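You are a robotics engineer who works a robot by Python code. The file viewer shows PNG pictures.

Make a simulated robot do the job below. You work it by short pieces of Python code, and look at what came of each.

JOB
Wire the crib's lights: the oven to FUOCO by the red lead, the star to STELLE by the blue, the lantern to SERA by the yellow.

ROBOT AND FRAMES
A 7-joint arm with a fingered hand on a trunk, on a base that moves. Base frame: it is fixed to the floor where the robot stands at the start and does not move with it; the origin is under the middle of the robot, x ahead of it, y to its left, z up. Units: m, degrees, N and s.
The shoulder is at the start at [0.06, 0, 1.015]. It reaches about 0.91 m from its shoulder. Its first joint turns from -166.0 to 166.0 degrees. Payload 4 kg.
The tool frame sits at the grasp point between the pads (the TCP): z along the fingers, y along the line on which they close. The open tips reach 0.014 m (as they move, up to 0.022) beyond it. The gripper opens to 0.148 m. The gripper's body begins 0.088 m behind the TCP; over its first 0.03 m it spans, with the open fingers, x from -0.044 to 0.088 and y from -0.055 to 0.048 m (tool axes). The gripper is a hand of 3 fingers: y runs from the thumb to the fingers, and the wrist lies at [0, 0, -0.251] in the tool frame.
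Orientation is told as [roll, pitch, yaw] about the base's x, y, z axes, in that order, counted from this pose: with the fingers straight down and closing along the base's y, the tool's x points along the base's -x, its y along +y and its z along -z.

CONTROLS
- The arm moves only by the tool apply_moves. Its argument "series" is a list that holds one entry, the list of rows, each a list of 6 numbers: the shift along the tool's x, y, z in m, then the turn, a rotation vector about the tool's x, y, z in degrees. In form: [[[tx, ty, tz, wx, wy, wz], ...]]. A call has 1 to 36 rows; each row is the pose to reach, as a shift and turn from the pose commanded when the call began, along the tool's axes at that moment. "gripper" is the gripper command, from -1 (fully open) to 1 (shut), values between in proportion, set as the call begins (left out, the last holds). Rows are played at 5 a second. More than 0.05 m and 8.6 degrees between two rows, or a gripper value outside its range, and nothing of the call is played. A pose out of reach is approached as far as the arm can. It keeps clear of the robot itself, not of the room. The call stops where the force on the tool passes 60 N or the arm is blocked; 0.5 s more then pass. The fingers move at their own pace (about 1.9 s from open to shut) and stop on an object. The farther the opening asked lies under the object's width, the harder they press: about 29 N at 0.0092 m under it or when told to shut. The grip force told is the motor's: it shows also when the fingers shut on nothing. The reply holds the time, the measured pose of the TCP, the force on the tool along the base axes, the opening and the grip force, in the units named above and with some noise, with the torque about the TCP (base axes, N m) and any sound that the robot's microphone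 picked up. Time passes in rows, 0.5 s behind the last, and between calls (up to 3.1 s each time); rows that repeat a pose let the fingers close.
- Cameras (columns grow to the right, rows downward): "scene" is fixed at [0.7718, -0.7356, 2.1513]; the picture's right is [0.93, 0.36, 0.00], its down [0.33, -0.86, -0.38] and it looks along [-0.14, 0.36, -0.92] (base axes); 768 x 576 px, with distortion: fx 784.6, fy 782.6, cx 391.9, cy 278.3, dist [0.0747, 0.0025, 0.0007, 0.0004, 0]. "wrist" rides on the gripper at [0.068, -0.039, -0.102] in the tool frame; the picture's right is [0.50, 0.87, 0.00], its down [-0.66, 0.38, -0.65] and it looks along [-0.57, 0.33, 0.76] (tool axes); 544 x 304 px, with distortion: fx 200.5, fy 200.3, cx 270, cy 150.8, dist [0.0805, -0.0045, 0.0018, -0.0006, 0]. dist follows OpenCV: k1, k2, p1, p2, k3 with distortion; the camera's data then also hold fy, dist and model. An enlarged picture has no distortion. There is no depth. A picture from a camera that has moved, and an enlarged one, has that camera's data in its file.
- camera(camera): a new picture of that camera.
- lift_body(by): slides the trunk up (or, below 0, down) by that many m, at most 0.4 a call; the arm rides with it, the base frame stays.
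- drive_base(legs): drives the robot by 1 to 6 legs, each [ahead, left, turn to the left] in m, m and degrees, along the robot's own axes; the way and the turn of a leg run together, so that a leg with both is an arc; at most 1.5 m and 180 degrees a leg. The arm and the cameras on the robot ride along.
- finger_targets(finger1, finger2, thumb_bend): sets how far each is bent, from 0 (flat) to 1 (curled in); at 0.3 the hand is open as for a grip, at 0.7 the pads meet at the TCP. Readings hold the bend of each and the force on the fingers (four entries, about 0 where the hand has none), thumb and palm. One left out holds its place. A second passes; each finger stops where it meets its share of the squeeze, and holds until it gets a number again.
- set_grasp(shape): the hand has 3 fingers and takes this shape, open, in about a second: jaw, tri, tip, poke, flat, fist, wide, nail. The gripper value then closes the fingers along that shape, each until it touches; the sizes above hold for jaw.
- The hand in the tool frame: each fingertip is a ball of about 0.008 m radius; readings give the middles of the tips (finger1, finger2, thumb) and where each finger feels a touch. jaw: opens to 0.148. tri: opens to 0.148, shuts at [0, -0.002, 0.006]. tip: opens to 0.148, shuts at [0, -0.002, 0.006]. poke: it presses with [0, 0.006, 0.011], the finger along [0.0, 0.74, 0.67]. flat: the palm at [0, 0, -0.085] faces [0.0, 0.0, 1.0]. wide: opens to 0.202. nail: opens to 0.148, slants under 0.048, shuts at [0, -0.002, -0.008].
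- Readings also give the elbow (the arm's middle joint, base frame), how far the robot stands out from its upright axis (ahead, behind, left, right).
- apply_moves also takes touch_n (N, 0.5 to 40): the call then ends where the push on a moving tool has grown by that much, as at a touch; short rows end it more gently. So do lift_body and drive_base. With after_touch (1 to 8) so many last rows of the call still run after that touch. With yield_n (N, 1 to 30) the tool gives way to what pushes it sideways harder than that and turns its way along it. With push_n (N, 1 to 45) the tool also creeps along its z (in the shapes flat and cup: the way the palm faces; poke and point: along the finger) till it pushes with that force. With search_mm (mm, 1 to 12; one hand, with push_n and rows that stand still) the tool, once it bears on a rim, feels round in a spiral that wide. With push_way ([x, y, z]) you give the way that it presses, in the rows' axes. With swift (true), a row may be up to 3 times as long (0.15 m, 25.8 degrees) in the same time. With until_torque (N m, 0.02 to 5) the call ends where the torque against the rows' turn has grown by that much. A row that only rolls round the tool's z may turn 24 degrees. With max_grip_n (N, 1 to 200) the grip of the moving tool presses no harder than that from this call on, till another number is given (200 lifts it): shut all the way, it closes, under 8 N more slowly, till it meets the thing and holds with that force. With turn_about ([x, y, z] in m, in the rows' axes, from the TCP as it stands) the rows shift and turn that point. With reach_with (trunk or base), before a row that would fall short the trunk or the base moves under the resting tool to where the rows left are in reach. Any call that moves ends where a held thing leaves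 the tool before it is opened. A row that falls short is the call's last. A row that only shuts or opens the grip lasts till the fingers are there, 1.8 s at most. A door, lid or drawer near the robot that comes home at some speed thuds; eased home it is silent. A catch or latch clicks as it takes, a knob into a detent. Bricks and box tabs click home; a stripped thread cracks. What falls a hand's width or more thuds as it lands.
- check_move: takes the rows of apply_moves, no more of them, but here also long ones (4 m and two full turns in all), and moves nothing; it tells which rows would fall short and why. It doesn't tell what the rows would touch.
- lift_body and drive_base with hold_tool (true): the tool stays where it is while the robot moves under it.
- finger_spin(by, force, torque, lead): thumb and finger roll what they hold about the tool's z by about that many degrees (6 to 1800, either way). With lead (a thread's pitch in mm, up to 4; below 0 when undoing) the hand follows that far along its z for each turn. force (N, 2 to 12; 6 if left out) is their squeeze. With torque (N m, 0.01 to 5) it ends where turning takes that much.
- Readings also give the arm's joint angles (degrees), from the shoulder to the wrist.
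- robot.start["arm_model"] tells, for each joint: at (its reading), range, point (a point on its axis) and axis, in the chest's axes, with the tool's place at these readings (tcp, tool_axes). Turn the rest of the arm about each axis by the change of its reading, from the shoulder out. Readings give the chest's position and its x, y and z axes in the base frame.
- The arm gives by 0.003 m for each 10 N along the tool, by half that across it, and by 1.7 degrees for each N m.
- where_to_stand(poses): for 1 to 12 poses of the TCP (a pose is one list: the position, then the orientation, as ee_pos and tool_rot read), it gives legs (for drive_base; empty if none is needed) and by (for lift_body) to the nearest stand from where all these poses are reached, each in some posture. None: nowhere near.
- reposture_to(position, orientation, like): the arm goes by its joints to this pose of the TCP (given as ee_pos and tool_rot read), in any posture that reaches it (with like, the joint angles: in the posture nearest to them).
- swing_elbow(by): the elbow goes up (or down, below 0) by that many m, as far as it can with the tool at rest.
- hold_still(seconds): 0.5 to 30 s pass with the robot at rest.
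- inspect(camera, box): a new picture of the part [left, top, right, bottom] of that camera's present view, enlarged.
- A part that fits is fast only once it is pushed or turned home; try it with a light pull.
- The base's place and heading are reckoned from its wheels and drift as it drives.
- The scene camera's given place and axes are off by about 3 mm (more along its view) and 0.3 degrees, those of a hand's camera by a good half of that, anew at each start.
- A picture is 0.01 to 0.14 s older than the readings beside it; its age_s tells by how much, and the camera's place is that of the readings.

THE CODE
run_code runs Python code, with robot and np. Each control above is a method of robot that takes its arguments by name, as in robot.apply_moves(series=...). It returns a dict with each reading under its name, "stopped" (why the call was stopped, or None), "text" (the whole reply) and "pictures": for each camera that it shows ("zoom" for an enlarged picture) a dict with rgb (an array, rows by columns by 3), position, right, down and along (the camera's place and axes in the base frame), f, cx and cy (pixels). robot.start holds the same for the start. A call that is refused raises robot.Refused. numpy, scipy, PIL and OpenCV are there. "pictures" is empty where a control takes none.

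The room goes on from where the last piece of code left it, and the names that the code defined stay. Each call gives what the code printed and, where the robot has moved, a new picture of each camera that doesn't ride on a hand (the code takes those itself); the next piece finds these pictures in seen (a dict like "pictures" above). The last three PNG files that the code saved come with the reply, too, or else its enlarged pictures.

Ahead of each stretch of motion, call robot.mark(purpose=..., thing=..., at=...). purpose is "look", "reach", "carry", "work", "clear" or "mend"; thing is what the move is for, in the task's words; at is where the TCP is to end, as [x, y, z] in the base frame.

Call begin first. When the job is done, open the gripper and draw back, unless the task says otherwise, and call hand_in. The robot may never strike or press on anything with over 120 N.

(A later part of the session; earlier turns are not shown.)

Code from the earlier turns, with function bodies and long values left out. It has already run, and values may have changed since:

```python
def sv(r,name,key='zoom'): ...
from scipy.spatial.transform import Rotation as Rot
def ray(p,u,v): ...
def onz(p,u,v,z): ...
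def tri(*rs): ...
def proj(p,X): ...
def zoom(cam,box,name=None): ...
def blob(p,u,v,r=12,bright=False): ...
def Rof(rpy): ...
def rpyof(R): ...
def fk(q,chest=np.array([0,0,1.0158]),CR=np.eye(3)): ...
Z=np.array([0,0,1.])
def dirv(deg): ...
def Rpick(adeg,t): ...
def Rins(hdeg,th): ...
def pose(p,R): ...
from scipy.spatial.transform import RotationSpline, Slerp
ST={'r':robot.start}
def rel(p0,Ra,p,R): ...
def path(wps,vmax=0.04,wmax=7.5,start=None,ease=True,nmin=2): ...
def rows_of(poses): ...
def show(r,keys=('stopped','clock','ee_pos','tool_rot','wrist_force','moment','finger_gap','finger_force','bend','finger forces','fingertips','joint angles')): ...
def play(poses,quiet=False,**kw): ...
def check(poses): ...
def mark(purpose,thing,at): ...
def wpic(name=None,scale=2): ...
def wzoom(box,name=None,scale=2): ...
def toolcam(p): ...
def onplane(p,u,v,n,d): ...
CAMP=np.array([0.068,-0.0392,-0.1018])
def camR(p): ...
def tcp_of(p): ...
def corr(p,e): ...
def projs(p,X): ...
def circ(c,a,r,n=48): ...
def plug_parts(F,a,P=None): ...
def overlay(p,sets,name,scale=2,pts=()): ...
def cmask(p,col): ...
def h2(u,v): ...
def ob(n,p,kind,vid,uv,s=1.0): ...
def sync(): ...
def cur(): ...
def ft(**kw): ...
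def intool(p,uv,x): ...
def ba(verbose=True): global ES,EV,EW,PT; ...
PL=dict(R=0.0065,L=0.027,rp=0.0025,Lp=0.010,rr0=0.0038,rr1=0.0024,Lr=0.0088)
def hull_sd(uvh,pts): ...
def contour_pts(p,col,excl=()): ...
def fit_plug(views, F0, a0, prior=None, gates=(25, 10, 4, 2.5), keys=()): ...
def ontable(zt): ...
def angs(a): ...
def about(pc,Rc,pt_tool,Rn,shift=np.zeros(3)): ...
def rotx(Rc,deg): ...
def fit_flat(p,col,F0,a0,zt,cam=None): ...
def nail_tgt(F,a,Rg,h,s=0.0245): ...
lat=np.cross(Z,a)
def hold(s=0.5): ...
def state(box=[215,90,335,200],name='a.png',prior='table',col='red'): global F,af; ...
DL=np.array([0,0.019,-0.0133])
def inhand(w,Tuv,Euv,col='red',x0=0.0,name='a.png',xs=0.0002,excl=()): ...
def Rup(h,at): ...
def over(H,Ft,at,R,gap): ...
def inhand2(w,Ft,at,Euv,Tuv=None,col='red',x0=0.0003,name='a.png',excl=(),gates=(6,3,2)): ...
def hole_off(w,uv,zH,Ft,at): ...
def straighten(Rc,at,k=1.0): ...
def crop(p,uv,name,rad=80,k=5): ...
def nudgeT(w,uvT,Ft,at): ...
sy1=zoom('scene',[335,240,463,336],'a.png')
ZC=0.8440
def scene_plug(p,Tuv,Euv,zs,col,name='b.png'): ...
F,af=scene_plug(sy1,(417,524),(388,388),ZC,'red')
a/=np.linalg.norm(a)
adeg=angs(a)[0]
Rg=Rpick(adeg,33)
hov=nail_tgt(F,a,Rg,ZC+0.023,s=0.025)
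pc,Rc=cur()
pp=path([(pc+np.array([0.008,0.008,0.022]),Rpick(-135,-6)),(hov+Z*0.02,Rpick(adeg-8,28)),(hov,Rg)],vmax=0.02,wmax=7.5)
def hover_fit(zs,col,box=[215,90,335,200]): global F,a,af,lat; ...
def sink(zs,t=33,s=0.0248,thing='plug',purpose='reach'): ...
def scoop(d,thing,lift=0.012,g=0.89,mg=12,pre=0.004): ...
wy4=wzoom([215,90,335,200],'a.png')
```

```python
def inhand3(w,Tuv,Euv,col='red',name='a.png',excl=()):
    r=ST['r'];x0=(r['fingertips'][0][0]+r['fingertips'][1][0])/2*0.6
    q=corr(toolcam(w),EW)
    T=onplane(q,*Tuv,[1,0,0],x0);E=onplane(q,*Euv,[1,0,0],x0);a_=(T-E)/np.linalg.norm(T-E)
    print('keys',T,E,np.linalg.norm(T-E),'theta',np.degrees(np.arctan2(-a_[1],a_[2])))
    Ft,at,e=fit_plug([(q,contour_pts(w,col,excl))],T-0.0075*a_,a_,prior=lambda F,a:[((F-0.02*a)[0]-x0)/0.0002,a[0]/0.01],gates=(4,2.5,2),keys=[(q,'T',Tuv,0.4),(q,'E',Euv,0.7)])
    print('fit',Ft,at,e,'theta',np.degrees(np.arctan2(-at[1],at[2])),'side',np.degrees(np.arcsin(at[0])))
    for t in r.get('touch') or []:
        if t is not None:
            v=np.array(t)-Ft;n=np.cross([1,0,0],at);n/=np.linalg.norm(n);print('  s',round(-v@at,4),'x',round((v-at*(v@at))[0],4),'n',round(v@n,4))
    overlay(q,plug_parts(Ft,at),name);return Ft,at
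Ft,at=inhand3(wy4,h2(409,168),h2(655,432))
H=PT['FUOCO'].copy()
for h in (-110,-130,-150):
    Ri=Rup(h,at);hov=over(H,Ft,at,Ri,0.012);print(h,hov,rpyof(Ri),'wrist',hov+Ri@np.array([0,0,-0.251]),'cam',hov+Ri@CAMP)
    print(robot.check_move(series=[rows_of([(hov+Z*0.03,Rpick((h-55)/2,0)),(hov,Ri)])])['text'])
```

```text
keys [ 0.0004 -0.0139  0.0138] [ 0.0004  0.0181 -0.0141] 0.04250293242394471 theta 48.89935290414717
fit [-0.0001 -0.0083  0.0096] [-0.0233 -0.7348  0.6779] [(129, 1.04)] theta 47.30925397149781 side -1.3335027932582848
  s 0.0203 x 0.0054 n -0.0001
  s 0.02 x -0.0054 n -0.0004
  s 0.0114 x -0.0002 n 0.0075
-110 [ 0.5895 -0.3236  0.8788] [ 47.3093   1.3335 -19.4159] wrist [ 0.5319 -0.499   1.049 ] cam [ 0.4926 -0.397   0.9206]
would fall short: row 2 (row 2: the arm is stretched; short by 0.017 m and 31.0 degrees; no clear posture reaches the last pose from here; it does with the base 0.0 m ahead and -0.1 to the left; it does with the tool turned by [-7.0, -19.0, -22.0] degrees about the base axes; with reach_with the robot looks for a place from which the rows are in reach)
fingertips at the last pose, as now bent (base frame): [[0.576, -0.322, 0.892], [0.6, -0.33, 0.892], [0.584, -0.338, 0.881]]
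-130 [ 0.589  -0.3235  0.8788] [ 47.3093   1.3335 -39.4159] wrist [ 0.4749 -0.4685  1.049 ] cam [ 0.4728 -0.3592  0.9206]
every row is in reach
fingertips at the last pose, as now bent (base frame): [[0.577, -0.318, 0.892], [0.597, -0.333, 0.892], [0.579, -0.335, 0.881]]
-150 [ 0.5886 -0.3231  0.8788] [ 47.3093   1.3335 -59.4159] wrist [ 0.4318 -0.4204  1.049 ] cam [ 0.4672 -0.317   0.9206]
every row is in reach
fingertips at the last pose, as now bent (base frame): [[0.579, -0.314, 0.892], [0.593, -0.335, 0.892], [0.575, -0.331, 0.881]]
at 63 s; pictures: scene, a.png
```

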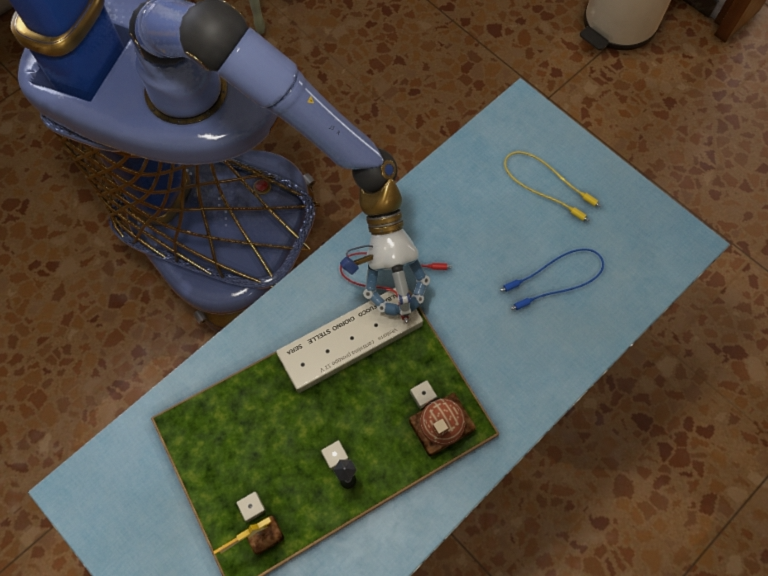

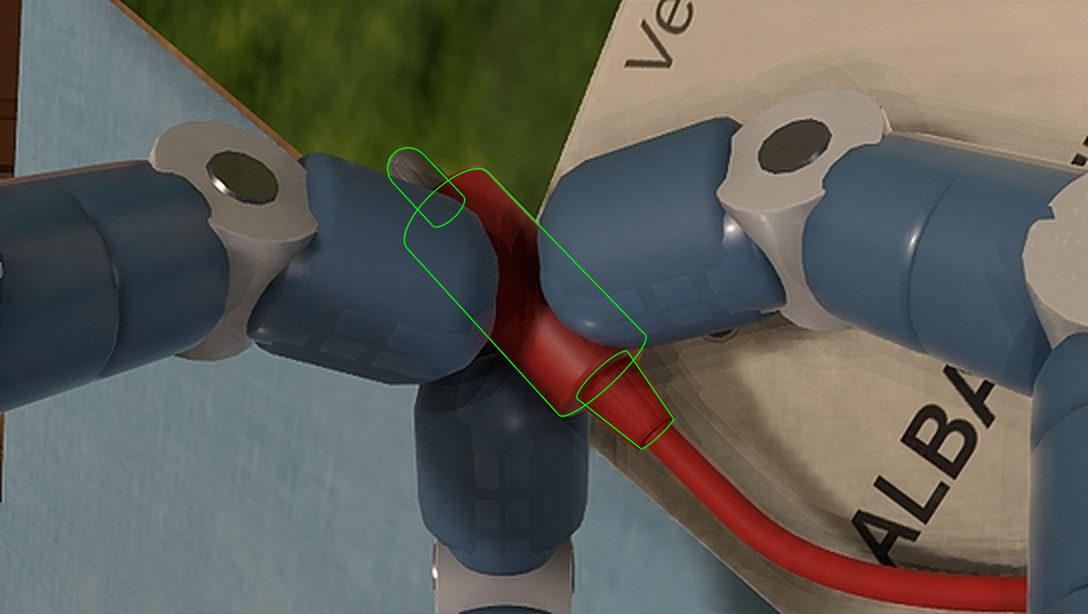

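```python
def theta(at):return np.degrees(np.arctan2(-at[1],at[2]))
def Rlean(h,at,lean): return rotx(Rup(h,at),lean)
Ri=Rlean(-150,at,15);print(rpyof(Ri),Ri@at)
hov=over(H,Ft,at,Ri,0.008)
pc,Rc=cur()
pp=path([(np.array([0.622,-0.298,0.89]),Rpick(-84,28)),(hov+np.array([0.008,0.006,0.016]),Rpick(-128,-12)),(hov,Ri)],vmax=0.03,wmax=7.8)
print(len(pp),hov);check(pp)
mark('carry','red lead, first plug to FUOCO',hov)
r=play(pp)
sync();print(cur()[0],rpyof(cur()[1]))
wz1_=wzoom([215,90,335,200],'a.png')
wz2_=wzoom([225,95,285,140],'b.png')
sz1_=zoom('scene',[315,270,443,366],'c.png')
```

```text
[ 32.3093   1.3335 -59.4159] [-0.2223 -0.1323 -0.9659]
18 [ 0.5937 -0.3201  0.8744]
every row is in reach
fingertips at the last pose, as now bent (base frame): [[0.587, -0.309, 0.888], [0.6, -0.33, 0.888], [0.581, -0.328, 0.881]]
{'stopped': None, 'clock': 67.6, 'ee_pos': [0.5929, -0.3198, 0.8776], 'tool_rot': [32.0, 1.3, -59.4], 'wrist_force': [0.9, 0.9, 0.3], 'moment': [-0.01, 0.0, 0.0], 'finger_gap': 0.0125, 'finger_force': 11.9, 'bend': [0.73, 0.73, 0.6], 'finger forces': [12.5, 12.3, 0.1, 0.0, 1.0, 0.0], 'fingertips': [[0.0124, 0.0057, -0.0087], [-0.0102, 0.0058, -0.0084], [0.0003, -0.0116, -0.0109]], 'joint angles': [69.5, 58.3, 51.1, 70.8, -13.6, 53.5, -63.6]}
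['touch: [[0.0051, 0.0068, -0.0057], [-0.005, 0.0072, -0.0063], [0.001, -0.0072, -0.0035]]', "joints allow a turn about the tool's z of: [270.0, -130.0]"]
[ 0.5918 -0.322   0.8768] [ 31.9039   1.3066 -59.3633]
at 68 s; pictures: scene, a.png, b.png, c.png
```

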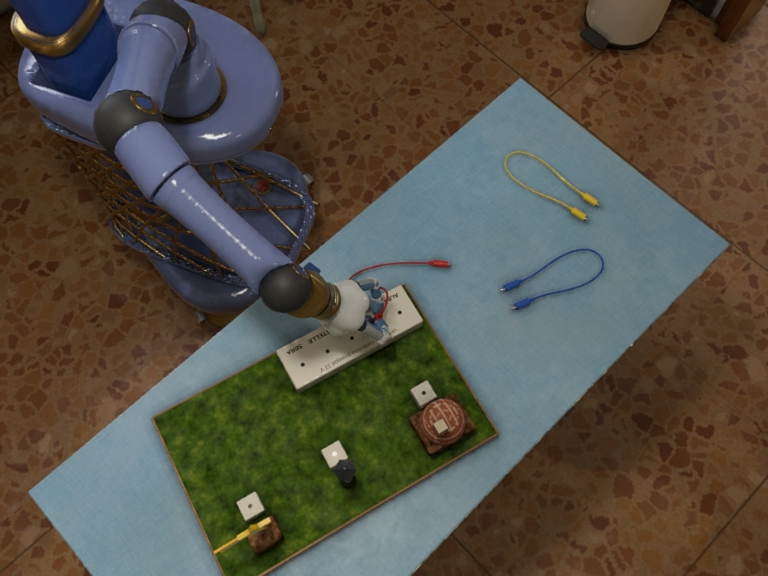

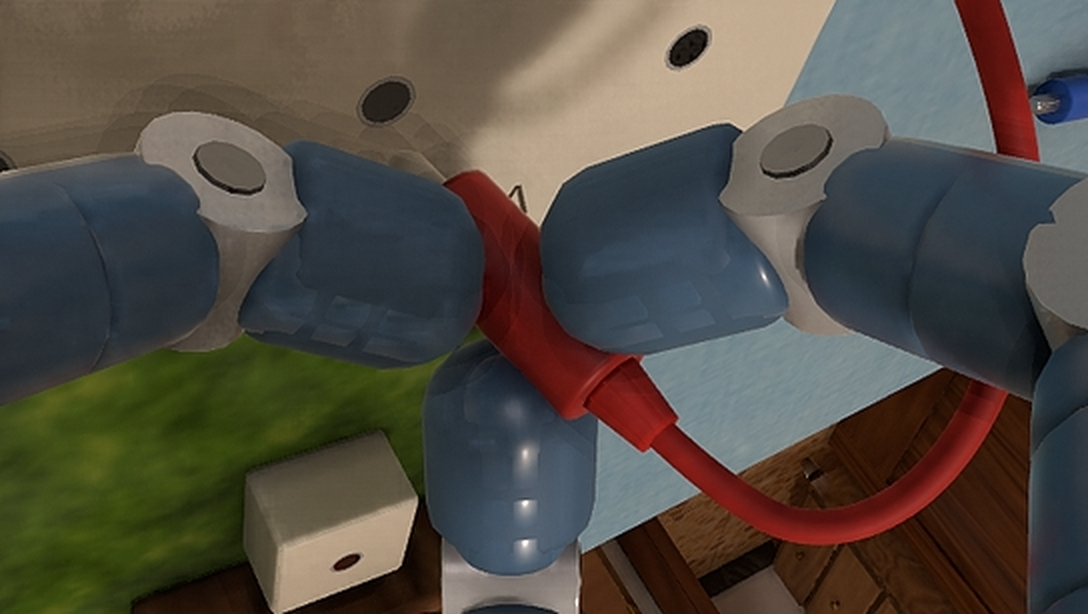

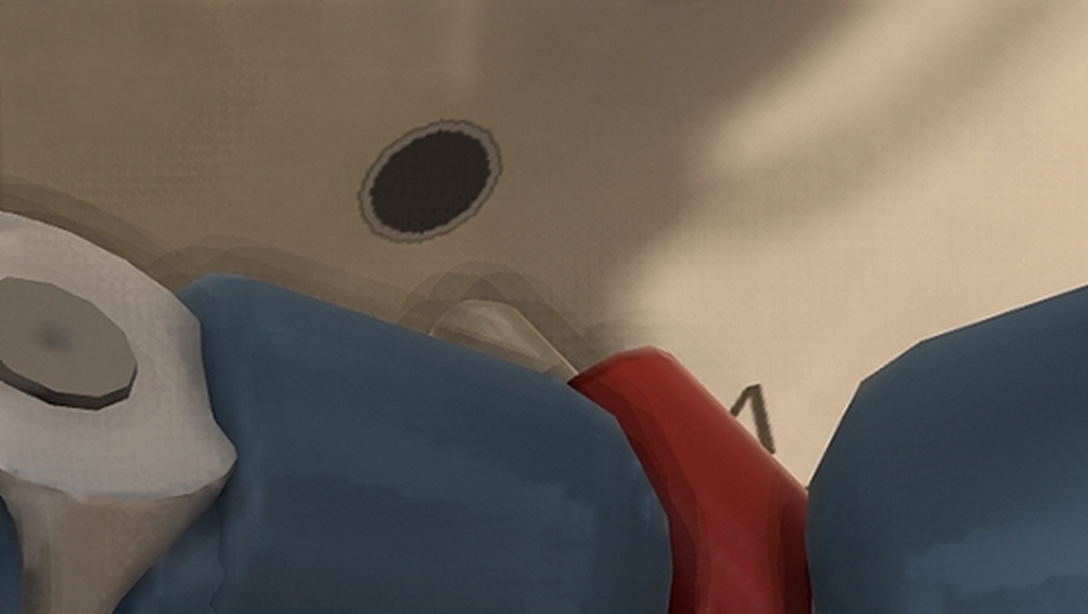

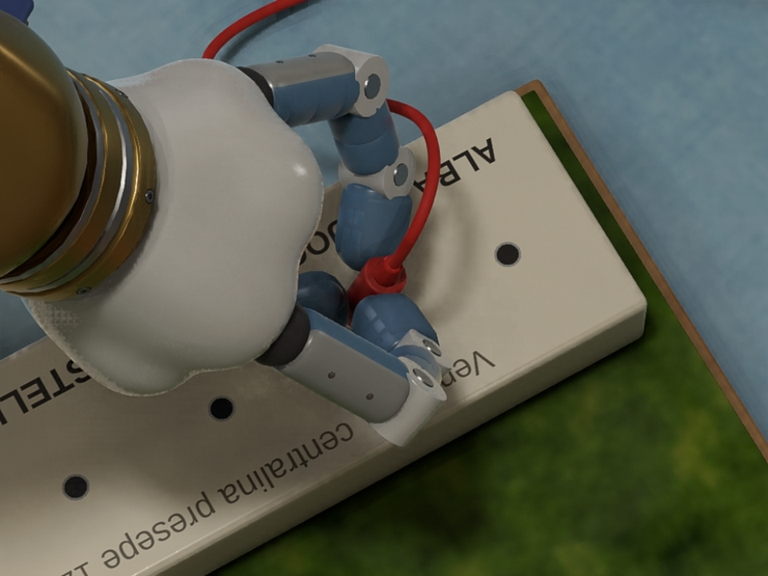

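```python
ob('FUOCO',wz2_,'w',21,h2(430,181),0.5);ob('ALBA',wz1_,'w',21,h2(688,47),0.5);ob('oven',wz1_,'w',21,h2(347,561),0.7)
ba(False);print(EW,PT['FUOCO'],PT['oven'])
Ft,at=inhand3(wz1_,h2(410,172),h2(660,434))
Ft,at=nudgeT(wz2_,h2(476,345),Ft,at)
def tipw(Ft,at):
    pc,Rc=cur();return pc+Rc@(Ft+0.0075*at)
Hh=onz(corr(wz2_,EW),*h2(430,181),PT['FUOCO'][2]);Tw=tipw(Ft,at);print(Hh,Tw,Hh-Tw,cur()[1]@at,theta(at))
def set_in(Hh,Ft,at,depth=0.002,tn=3.0):
    pc,Rc=cur();Tw=tipw(Ft,at);d=Hh-Tw;dh=np.array([d[0],d[1],0]);z0=d[2]+0.0025
    zs=[z0+0.002] if z0<-0.003 else []
    if z0<-0.007: zs=[(z0+0.002)/2]+zs
    zs+=list(np.arange(z0+0.0005,d[2]-depth-1e-4,-0.0015))+[d[2]-depth]
    pp=[(pc+dh+Z*z,Rc) for z in zs]
    return pp
pp=set_in(Hh,Ft,at)
mark('work','red lead, first plug into FUOCO',pp[-1][0])
pc0=cur()[0]
r=play(pp,touch_n=3.0)
sync();print('went',cur()[0]-pc0,'T depth',Hh[2]-tipw(Ft,at)[2])
wz3_=wzoom([225,95,285,140],'b.png')
wz4_=wzoom([215,90,335,200],'a.png')
```

```text
[ 0.0009 -0.0009  0.0007  0.0042 -0.0013  0.0018] [ 0.5898 -0.3221  0.8445] [ 0.7093 -0.4034  0.8368]
keys [ 0.0007 -0.014   0.0125] [ 0.0007  0.0184 -0.0147] 0.04229830378940358 theta 49.99434212264212
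fit [-0.     -0.0083  0.0088] [-0.0333 -0.7358  0.6764] [(133, 0.95)] theta 47.40529857468261 side -1.9081981969370096
  s 0.021 x 0.0044 n 0.0004
  s 0.0214 x -0.0057 n 0.0006
  s 0.0091 x 0.0007 n 0.0083
[ 0.5904 -0.3221  0.8445] [ 0.5876 -0.3242  0.8573] [ 0.0029  0.0021 -0.0128] [-0.2325 -0.1462 -0.9615] 47.84788664354527
{'stopped': None, 'clock': 69.2, 'ee_pos': [0.5972, -0.3183, 0.864], 'tool_rot': [32.0, 1.3, -59.4], 'wrist_force': [0.2, -0.2, 1.4], 'moment': [-0.02, 0.02, 0.0], 'finger_gap': 0.0129, 'finger_force': 12.2, 'bend': [0.72, 0.73, 0.6], 'finger forces': [13.2, 13.2, 0.0, 0.0, 1.9, 0.1], 'fingertips': [[0.0124, 0.0057, -0.0087], [-0.0114, 0.0073, -0.0093], [0.0003, -0.0116, -0.0109]], 'joint angles': [68.7, 59.5, 50.4, 70.9, -14.0, 52.1, -63.7]}
['touch: [[0.0062, 0.0084, -0.0063], [-0.0044, 0.0079, -0.0049], [0.0, -0.0064, -0.0027]]', "joints allow a turn about the tool's z of: [270.0, -130.0]"]
went [ 0.0035  0.0027 -0.0142] T depth 0.0014757123448317921
at 69 s; pictures: scene, b.png, a.png
```

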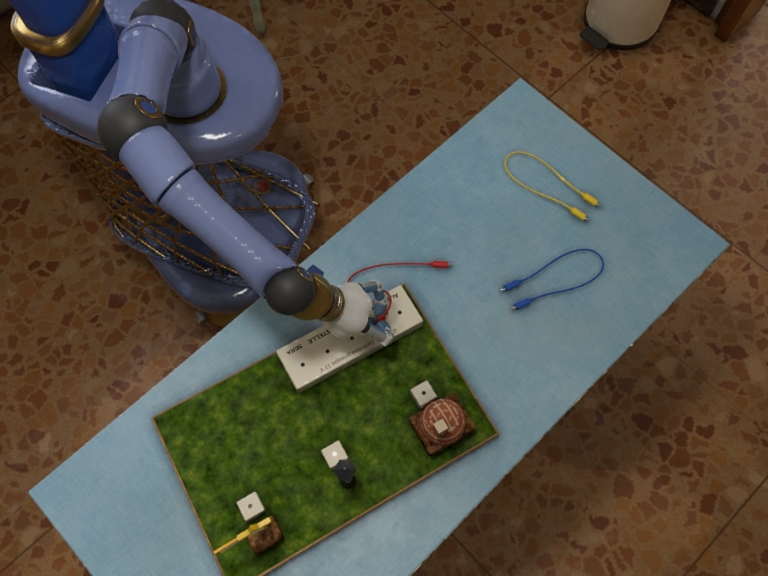

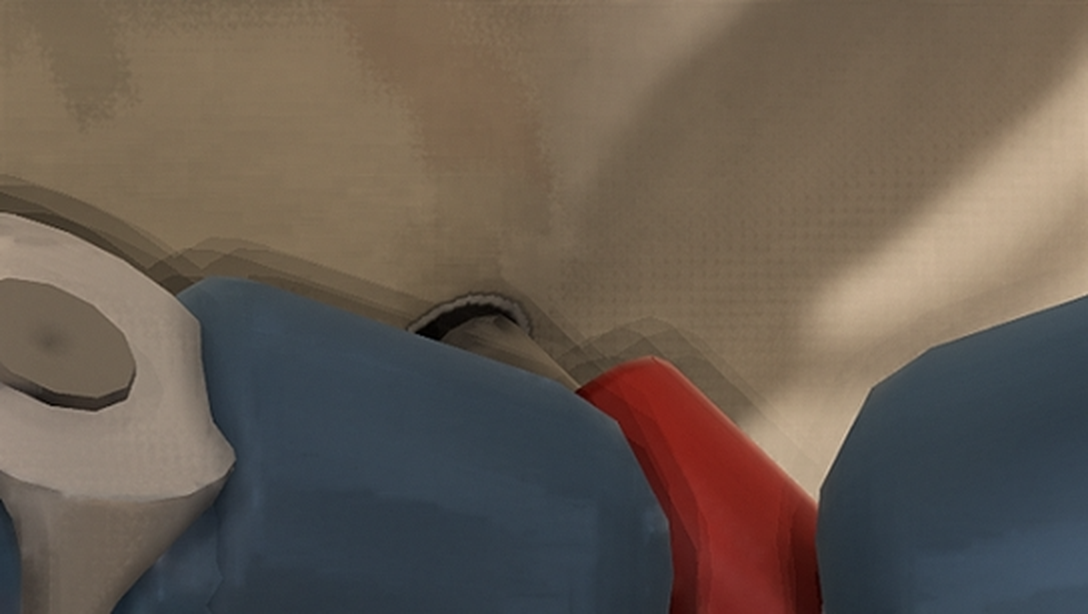

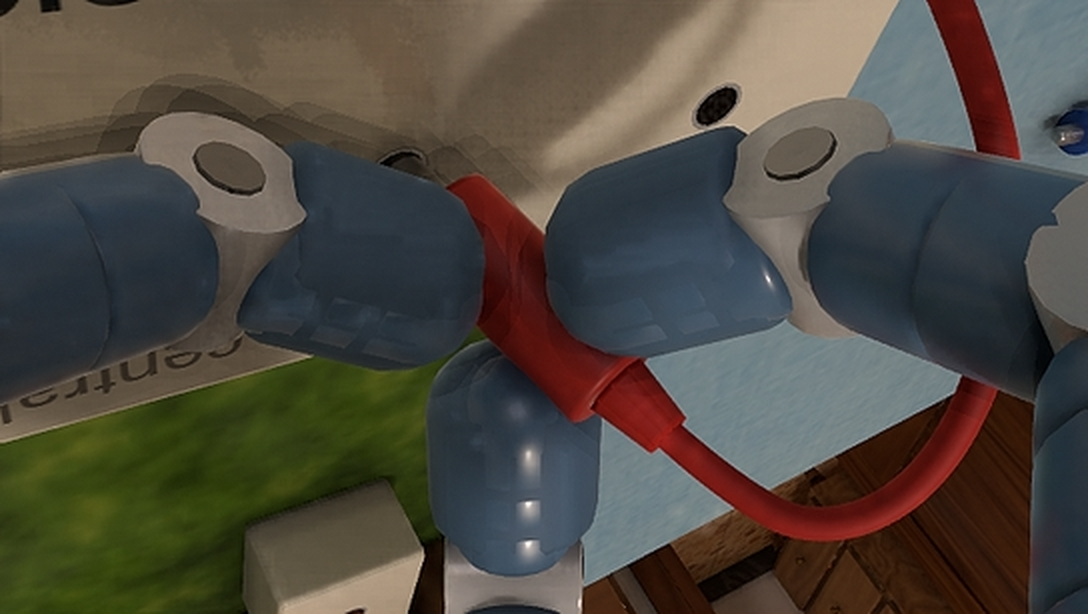

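```python
def erect_path(Ft,at,piv,th_end,down=0.0015,n=7,Tfix=None):
    pc,Rc=cur();Tw=pc+Rc@(Ft+0.0075*at) if Tfix is None else Tfix
    th0=theta(at);aw=Rc@at
    v=np.cross(aw,-Z);sn=np.linalg.norm(v);rv=v/max(sn,1e-9)*np.arcsin(sn)
    out=[];ks=np.cumsum([0.6]+[1]*(n-2)+[0.6]);ks/=ks[-1]
    for k in ks:
        Q=Rot.from_euler('x',-(th0-th_end)*k,degrees=True).as_matrix()
        Ftk=piv+Q@(Ft-piv);atk=Q@at
        Rk=Rot.from_rotvec(rv*k).as_matrix()@Rc@Q.T
        out.append((Tw-Z*down*k-Rk@(Ftk+0.0075*atk),Rk))
    return out,Ftk,atk
Ft=Ft-0.0006*at
piv=np.array([0.0005,0.0075,-0.005])
pp,Ft3,at3=erect_path(Ft,at,piv,12)
print(theta(at3),Ft3,rpyof(pp[-1][1]),pp[-1][1]@at3,pp[-1][0]);check(pp)
r=play(pp)
sync();print(cur()[0])
wz5_=wzoom([215,90,335,200],'a.png')
wz6_=wzoom([240,105,300,150],'b.png')
```

```text
11.999999999999998 [0.0001 0.0026 0.0153] [ 12.       1.6771 -58.8401] [-0. -0. -1.] [ 0.5865 -0.3248  0.864 ]
every row is in reach
fingertips at the last pose, as now bent (base frame): [[0.585, -0.311, 0.874], [0.598, -0.33, 0.874], [0.576, -0.331, 0.871]]
{'stopped': None, 'clock': 71.1, 'ee_pos': [0.5885, -0.3237, 0.8655], 'tool_rot': [12.5, 1.6, -59.2], 'wrist_force': [1.2, 0.7, 4.7], 'moment': [0.03, -0.06, 0.02], 'finger_gap': 0.009, 'finger_force': 4.4, 'bend': [0.72, 0.72, 0.62], 'finger forces': [8.5, 9.2, 0.1, 0.0, 1.0, 0.0], 'fingertips': [[0.013, 0.0038, -0.008], [-0.0121, 0.005, -0.0086], [0.0, -0.0078, -0.0113]], 'joint angles': [54.5, 57.4, 39.4, 59.2, -22.3, 67.2, -54.4]}
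['touch: [[0.0064, 0.0047, -0.0048], [-0.0063, 0.0066, -0.0042], [-0.0002, -0.0015, -0.0071]]', "joints allow a turn about the tool's z of: [250.0, -130.0]"]
[ 0.5867 -0.3239  0.8657]
at 71 s; pictures: scene, a.png, b.png
```

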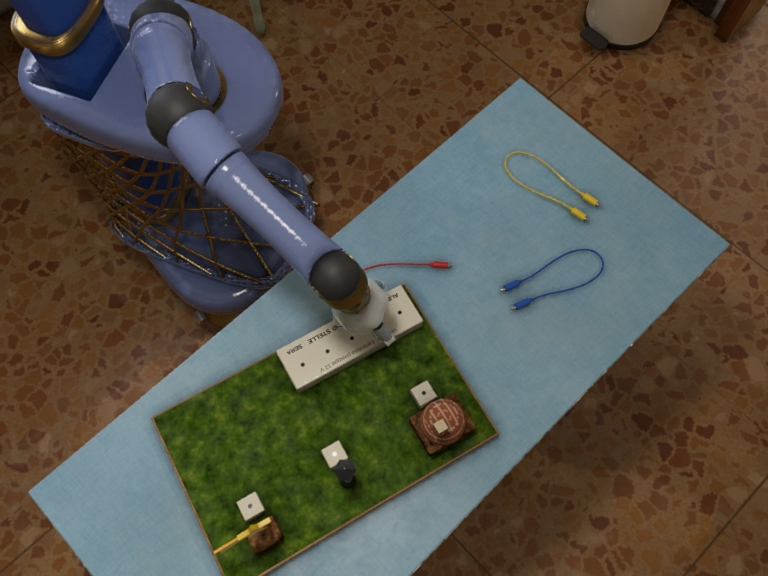

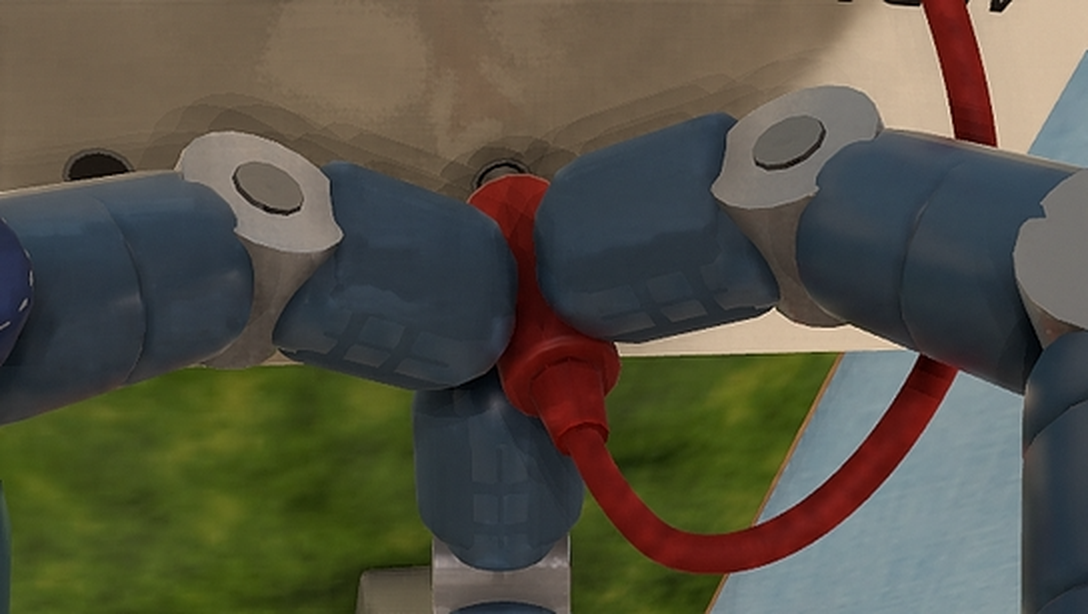

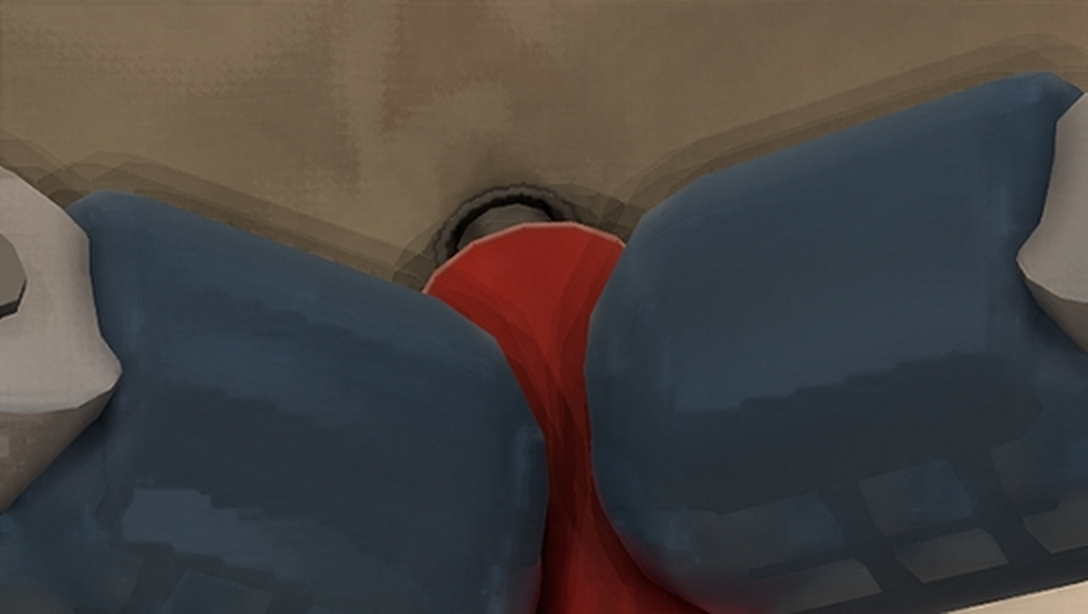

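```python
Ft,at=inhand2(wz5_,Ft3,at3,h2(583,438),x0=0.0002,excl=[(200,103,265,178),(262,100,330,170)])
pc,Rc=cur();print('F',pc+Rc@Ft,'T',tipw(Ft,at),'axis',Rc@at,'hole',onz(corr(wz6_,EW),*h2(508,243),PT['FUOCO'][2]))
for t in ST['r']['touch']+ST['r']['fingertips']:
    v=np.array(t)-Ft;n=np.cross([1,0,0],at);n/=np.linalg.norm(n);print('  s',round(-v@at,4),'x',round((v-at*(v@at))[0],4),'n',round(v@n,4))
```

```text
fit [-0.0003  0.0004  0.0147] [-0.0203 -0.2241  0.9744] [(101, 0.9)] theta 12.953440997951272 side -1.1629847542675165
F [ 0.5897 -0.322   0.8514] T [ 0.5896 -0.322   0.8439] axis [-0.0138  0.0018 -0.9999] hole [ 0.5895 -0.3219  0.8445]
  s 0.0201 x 0.0063 n 0.0002
  s 0.0197 x -0.0064 n -0.0018
  s 0.0208 x -0.0003 n 0.0067
  s 0.0232 x 0.0129 n 0.0018
  s 0.0235 x -0.0122 n 0.0007
  s 0.0235 x -0.0001 n 0.0138
at 71 s; pictures: a.png
```

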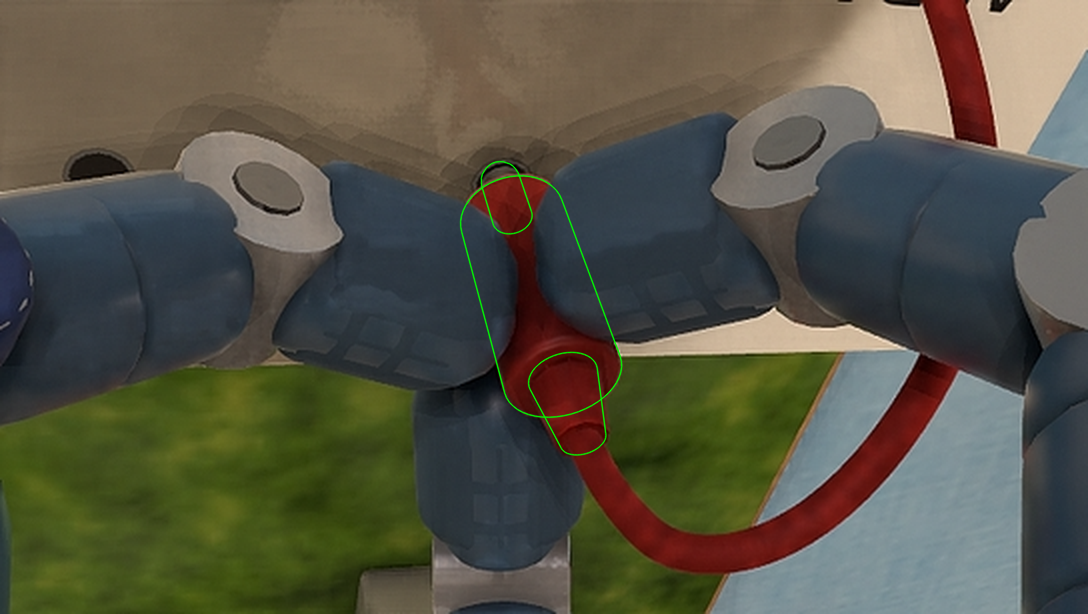

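```python
pc,Rc=cur();pc0=pc.copy()
pp=[(pc-Z*dz,Rc) for dz in np.arange(0.001,0.0121,0.001)]
mark('work','red lead, first plug into FUOCO',pp[-1][0])
r=play(pp,touch_n=6)
sync();print('went',cur()[0]-pc0)
wz7_=wzoom([215,90,335,200],'b.png')
wz8_=wzoom([240,105,300,150],'c.png')
```

```text
{'stopped': 'stopped in row 2: the held thing left the tool; the commanded pose is now the measured one', 'clock': 71.9, 'ee_pos': [0.5873, -0.324, 0.8645], 'tool_rot': [12.4, 1.7, -59.2], 'wrist_force': [-1.0, 0.8, -1.4], 'moment': [0.01, 0.01, -0.02], 'finger_gap': 0.0086, 'finger_force': 0.1, 'bend': [0.71, 0.71, 0.61], 'finger forces': [2.8, 2.5, 0.0, 0.0, 0.1, 0.1], 'fingertips': [[0.0128, 0.0076, -0.007], [-0.0131, 0.0062, -0.0074], [-0.0007, -0.011, -0.0082]], 'joint angles': [54.5, 57.4, 39.3, 59.3, -22.3, 67.2, -54.4]}
['touch: [[0.0059, 0.0073, -0.0066], [-0.0059, 0.0072, -0.007], -]', "joints allow a turn about the tool's z of: [250.0, -130.0]", 'stopped in row 2: the held thing left the tool; the commanded pose is now the measured one']
went [ 0.0004 -0.0009 -0.002 ]
at 72 s; pictures: scene, b.png, c.png
```

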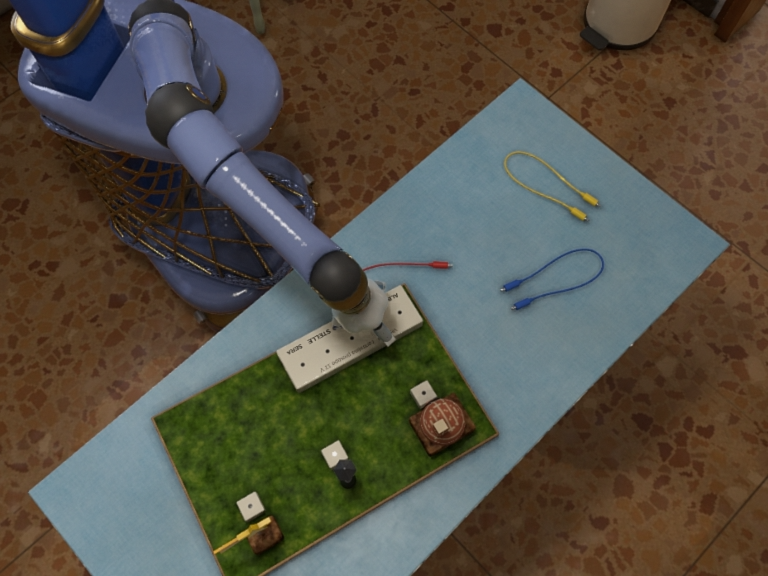

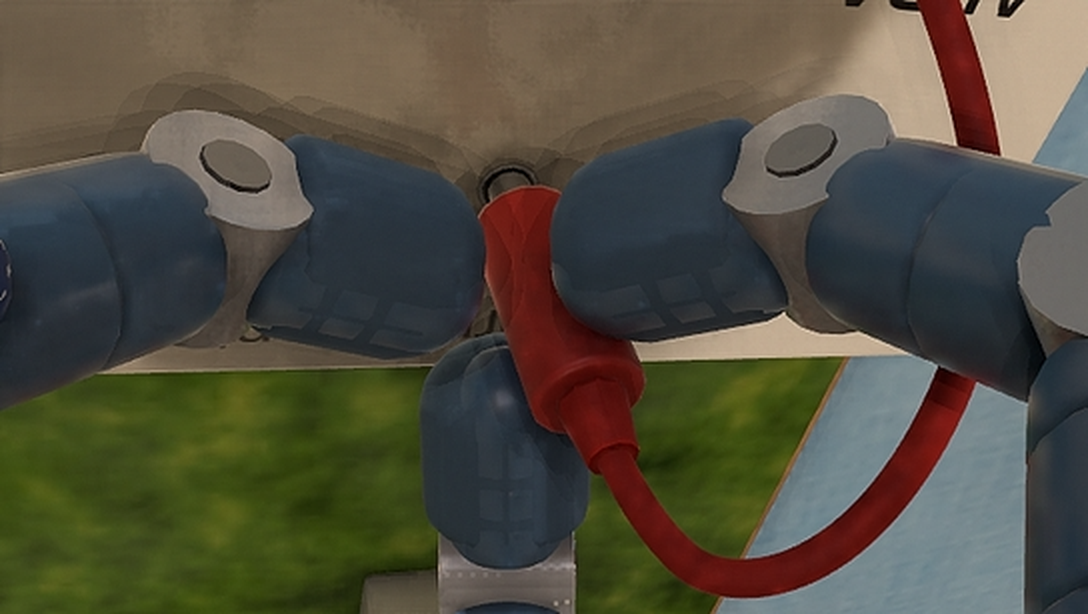

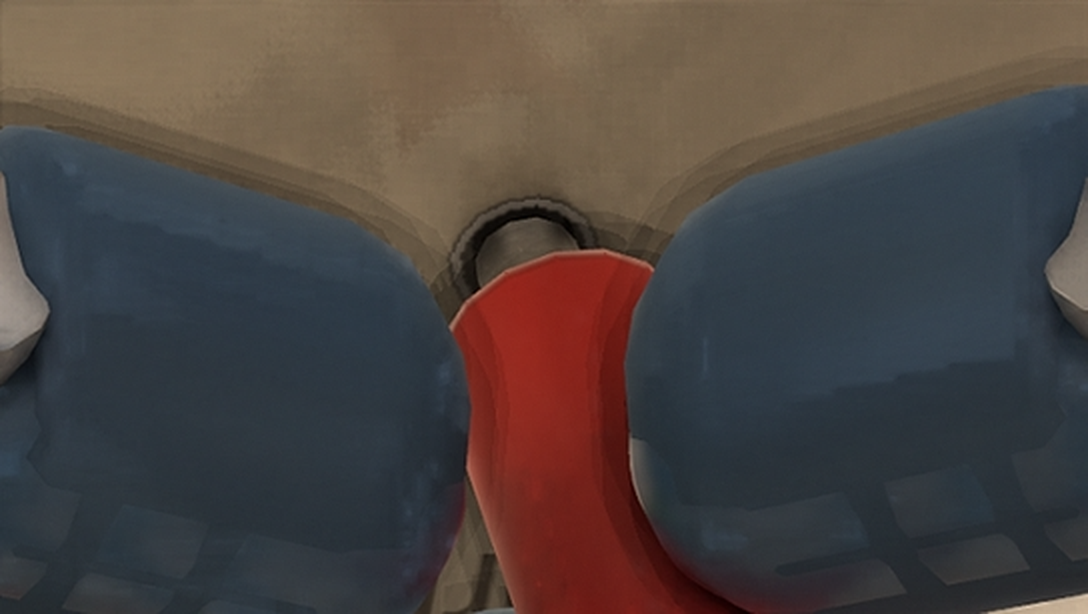

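```python
def report(Ft,at):
    pc,Rc=cur();print('F',pc+Rc@Ft,'T',tipw(Ft,at),'axis',Rc@at)
    n=np.cross([1,0,0],at);n/=np.linalg.norm(n)
    for nm,L in (('touch',ST['r'].get('touch') or []),('tip',ST['r']['fingertips'])):
        print(nm,[None if t is None else tuple(float(round(x,4)) for x in (-(np.array(t)-Ft)@at,((np.array(t)-Ft)-at*((np.array(t)-Ft)@at))[0],(np.array(t)-Ft)@n)) for t in L])
Ft,at=inhand2(wz7_,Ft+np.array([0,0.002,-0.002]),at,h2(613,457),x0=0.0,excl=[(262,95,330,170)])
report(Ft,at)
print('hole',onz(corr(wz8_,EW),*h2(524,256),PT['FUOCO'][2]))
```

```text
fit [0.0001 0.0023 0.0138] [ 0.0086 -0.2819  0.9594] [(154, 0.89)] theta 16.376253500350828 side 0.49105098447497175
F [ 0.5913 -0.3217  0.8508] T [ 0.5907 -0.3218  0.8433] axis [-0.082  -0.0045 -0.9966]
touch [(0.0209, 0.006, 0.001), (0.0213, -0.0058, 0.0012), None]
tip [(0.0213, 0.0129, 0.0008), (0.0215, -0.013, 0.0023), (0.0173, -0.0006, 0.019)]
hole [ 0.5896 -0.3221  0.8445]
at 72 s; pictures: a.png
```

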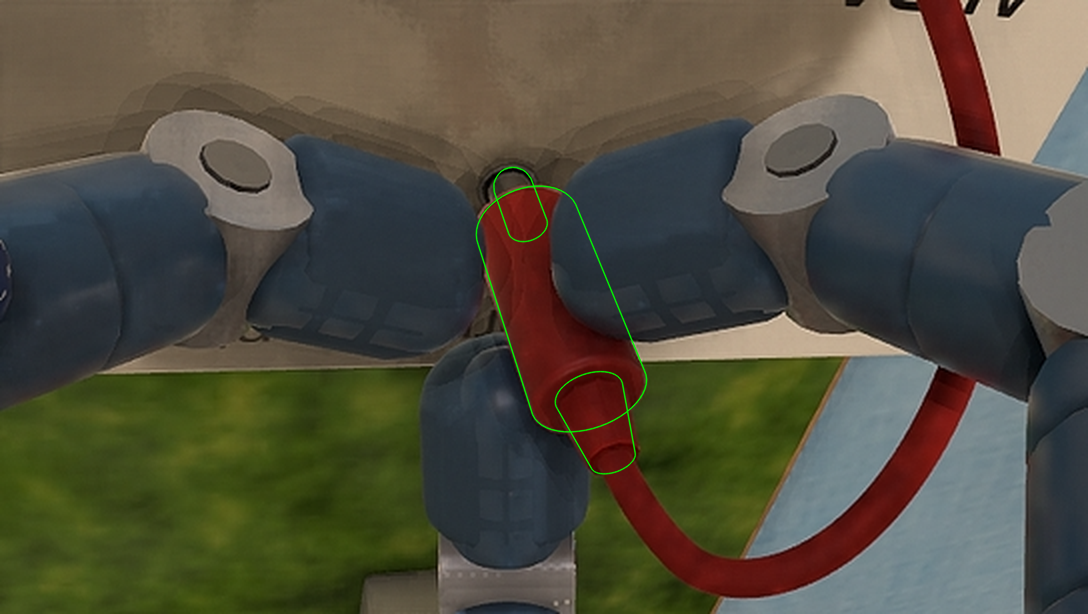

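```python
pc,Rc=cur()
piv=np.array([0,0.0069,-0.0072])
pp=[about(pc,Rc,piv,rotx(Rc,-k),-Z*0.0003) for k in (3,8,12.5)]
mark('mend','red lead, first plug into FUOCO',pp[-1][0])
r=play(pp)
sync();pc,Rc=cur()
r=play([(pc,Rc)]*4,gripper=0.96,max_grip_n=13)
sync()
wz9=wzoom([215,90,335,200],'b.png')
```

```text
{'stopped': None, 'clock': 73.0, 'ee_pos': [0.5911, -0.3237, 0.8641], 'tool_rot': [24.8, 1.5, -59.2], 'wrist_force': [-0.3, -0.6, -0.5], 'moment': [0.0, 0.0, 0.01], 'finger_gap': 0.0089, 'finger_force': 0.0, 'bend': [0.72, 0.72, 0.61], 'finger forces': [6.2, 6.1, 0.0, 0.0, 0.0, 0.0], 'fingertips': [[0.0125, 0.0064, -0.0075], [-0.0112, 0.0059, -0.0072], [-0.0007, -0.011, -0.0082]], 'joint angles': [63.8, 57.5, 45.7, 67.2, -16.2, 57.4, -60.5]}
['touch: [[0.0058, 0.005, -0.0085], [-0.0058, 0.0061, -0.0084], -]', "joints allow a turn about the tool's z of: [260.0, -130.0]"]
{'stopped': None, 'clock': 74.4, 'ee_pos': [0.5907, -0.3237, 0.8645], 'tool_rot': [24.8, 1.5, -59.2], 'wrist_force': [-1.3, 0.7, 0.6], 'moment': [-0.01, 0.01, 0.02], 'finger_gap': 0.007, 'finger_force': 12.3, 'bend': [0.72, 0.72, 0.62], 'finger forces': [12.6, 11.3, 0.0, 0.0, 9.0, 0.0], 'fingertips': [[0.0119, 0.0051, -0.0074], [-0.0116, 0.0043, -0.0081], [-0.0006, -0.0102, -0.0089]], 'joint angles': [63.8, 57.5, 45.7, 67.2, -16.2, 57.5, -60.5]}
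['mean force: [-0.9, 0.09, 0.03]', 'touch: [[0.0056, 0.0044, -0.0042], [-0.0059, 0.0045, -0.0041], [0.0002, -0.0049, -0.0023]]', "joints allow a turn about the tool's z of: [260.0, -130.0]"]
at 74 s; pictures: scene, b.png
```

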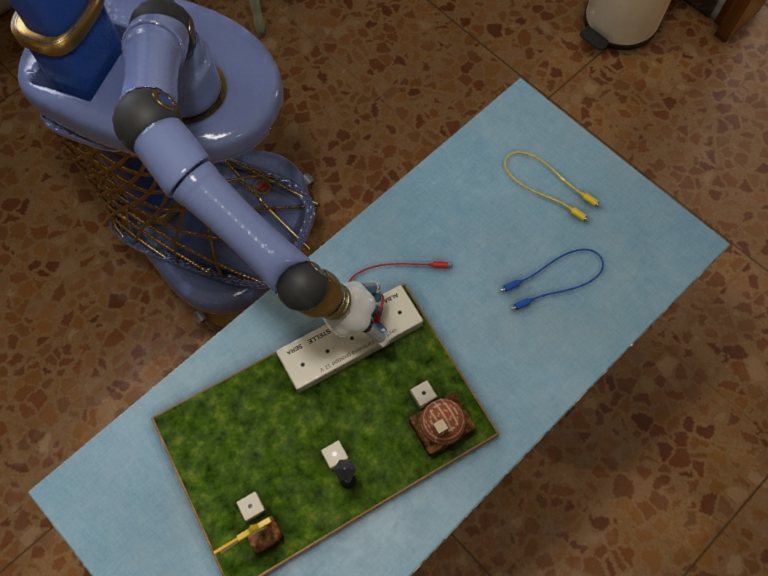

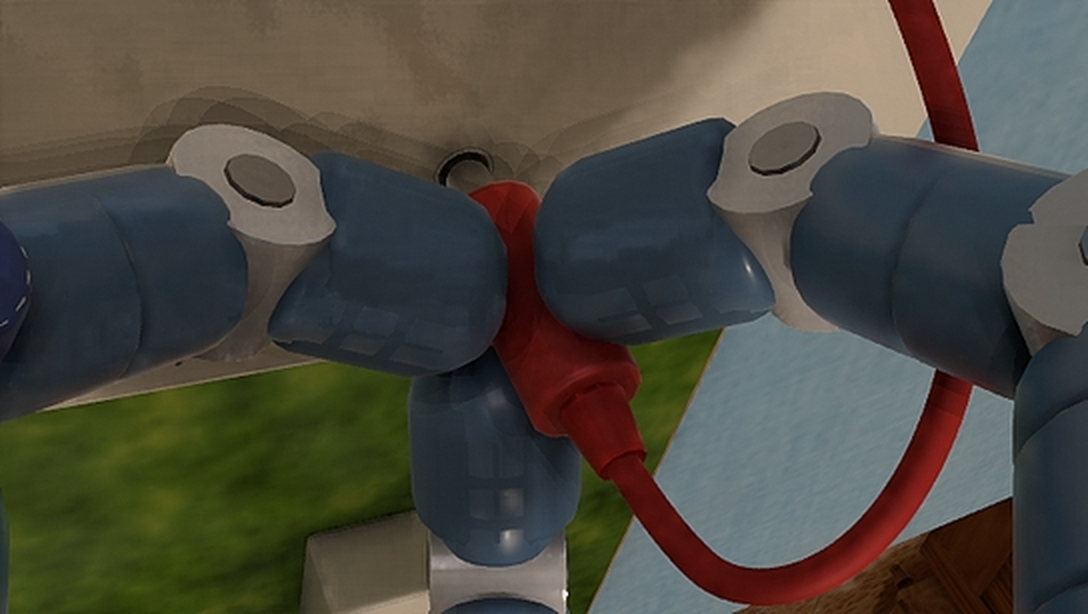

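```python
Q=Rot.from_euler('x',9,degrees=True).as_matrix()
Ft,at=inhand2(wz9,piv+Q@(Ft-piv)-np.array([0,0.002,0]),Q@at,h2(622,462),x0=0.0001,excl=[(200,103,262,178),(262,100,330,170)])
report(Ft,at)
```

```text
fit [ 0.0001 -0.0029  0.0109] [ 0.0013 -0.4571  0.8894] [(120, 0.86)] theta 27.20230925558294 side 0.07718220482833904
F [ 0.5898 -0.3211  0.8524] T [ 0.5894 -0.321   0.8449] axis [-0.0533  0.0058 -0.9986]
touch [(0.0168, 0.0055, 0.0004), (0.0167, -0.006, 0.0003), (0.0108, 0.0001, 0.0078)]
tip [(0.0199, 0.0119, 0.0013), (0.0202, -0.0116, 0.0023), (0.0143, -0.0007, 0.0156)]
at 74 s; pictures: a.png
```

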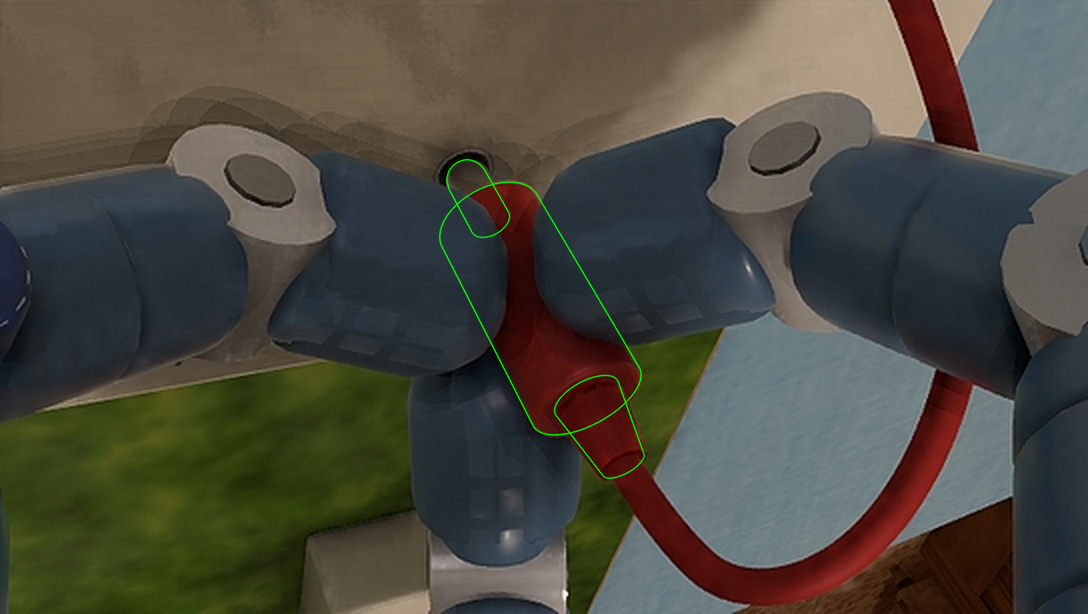

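```python
pc,Rc=cur();pc0=pc.copy()
pp=[(pc-Z*dz+np.array([-0.001,0,0]),Rc) for dz in np.arange(0.001,0.0111,0.001)]
mark('work','red lead, first plug into FUOCO',pp[-1][0])
r=play(pp,touch_n=11)
sync();print('went',cur()[0]-pc0)
wA=wzoom([215,90,335,200],'b.png')
wB=wzoom([235,105,295,150],'c.png')
```

```text
{'stopped': None, 'clock': 76.8, 'ee_pos': [0.5881, -0.3231, 0.859], 'tool_rot': [25.0, 1.5, -59.1], 'wrist_force': [-0.4, -1.1, 9.8], 'moment': [0.03, -0.07, -0.04], 'finger_gap': 0.0074, 'finger_force': 12.8, 'bend': [0.72, 0.72, 0.63], 'finger forces': [15.2, 14.8, 0.1, 0.1, 9.8, 0.0], 'fingertips': [[0.0113, 0.0058, -0.0081], [-0.0119, 0.0059, -0.0082], [-0.0004, -0.0074, -0.0099]], 'joint angles': [64.1, 57.8, 45.5, 68.0, -16.2, 56.4, -60.8]}
['touch: [[0.0059, 0.0055, -0.0042], [-0.0057, 0.0064, -0.0031], [-0.0007, -0.0032, -0.0036]]', "joints allow a turn about the tool's z of: [270.0, -130.0]"]
went [ 0.0006 -0.0003 -0.0044]
at 77 s; pictures: scene, b.png, c.png
```

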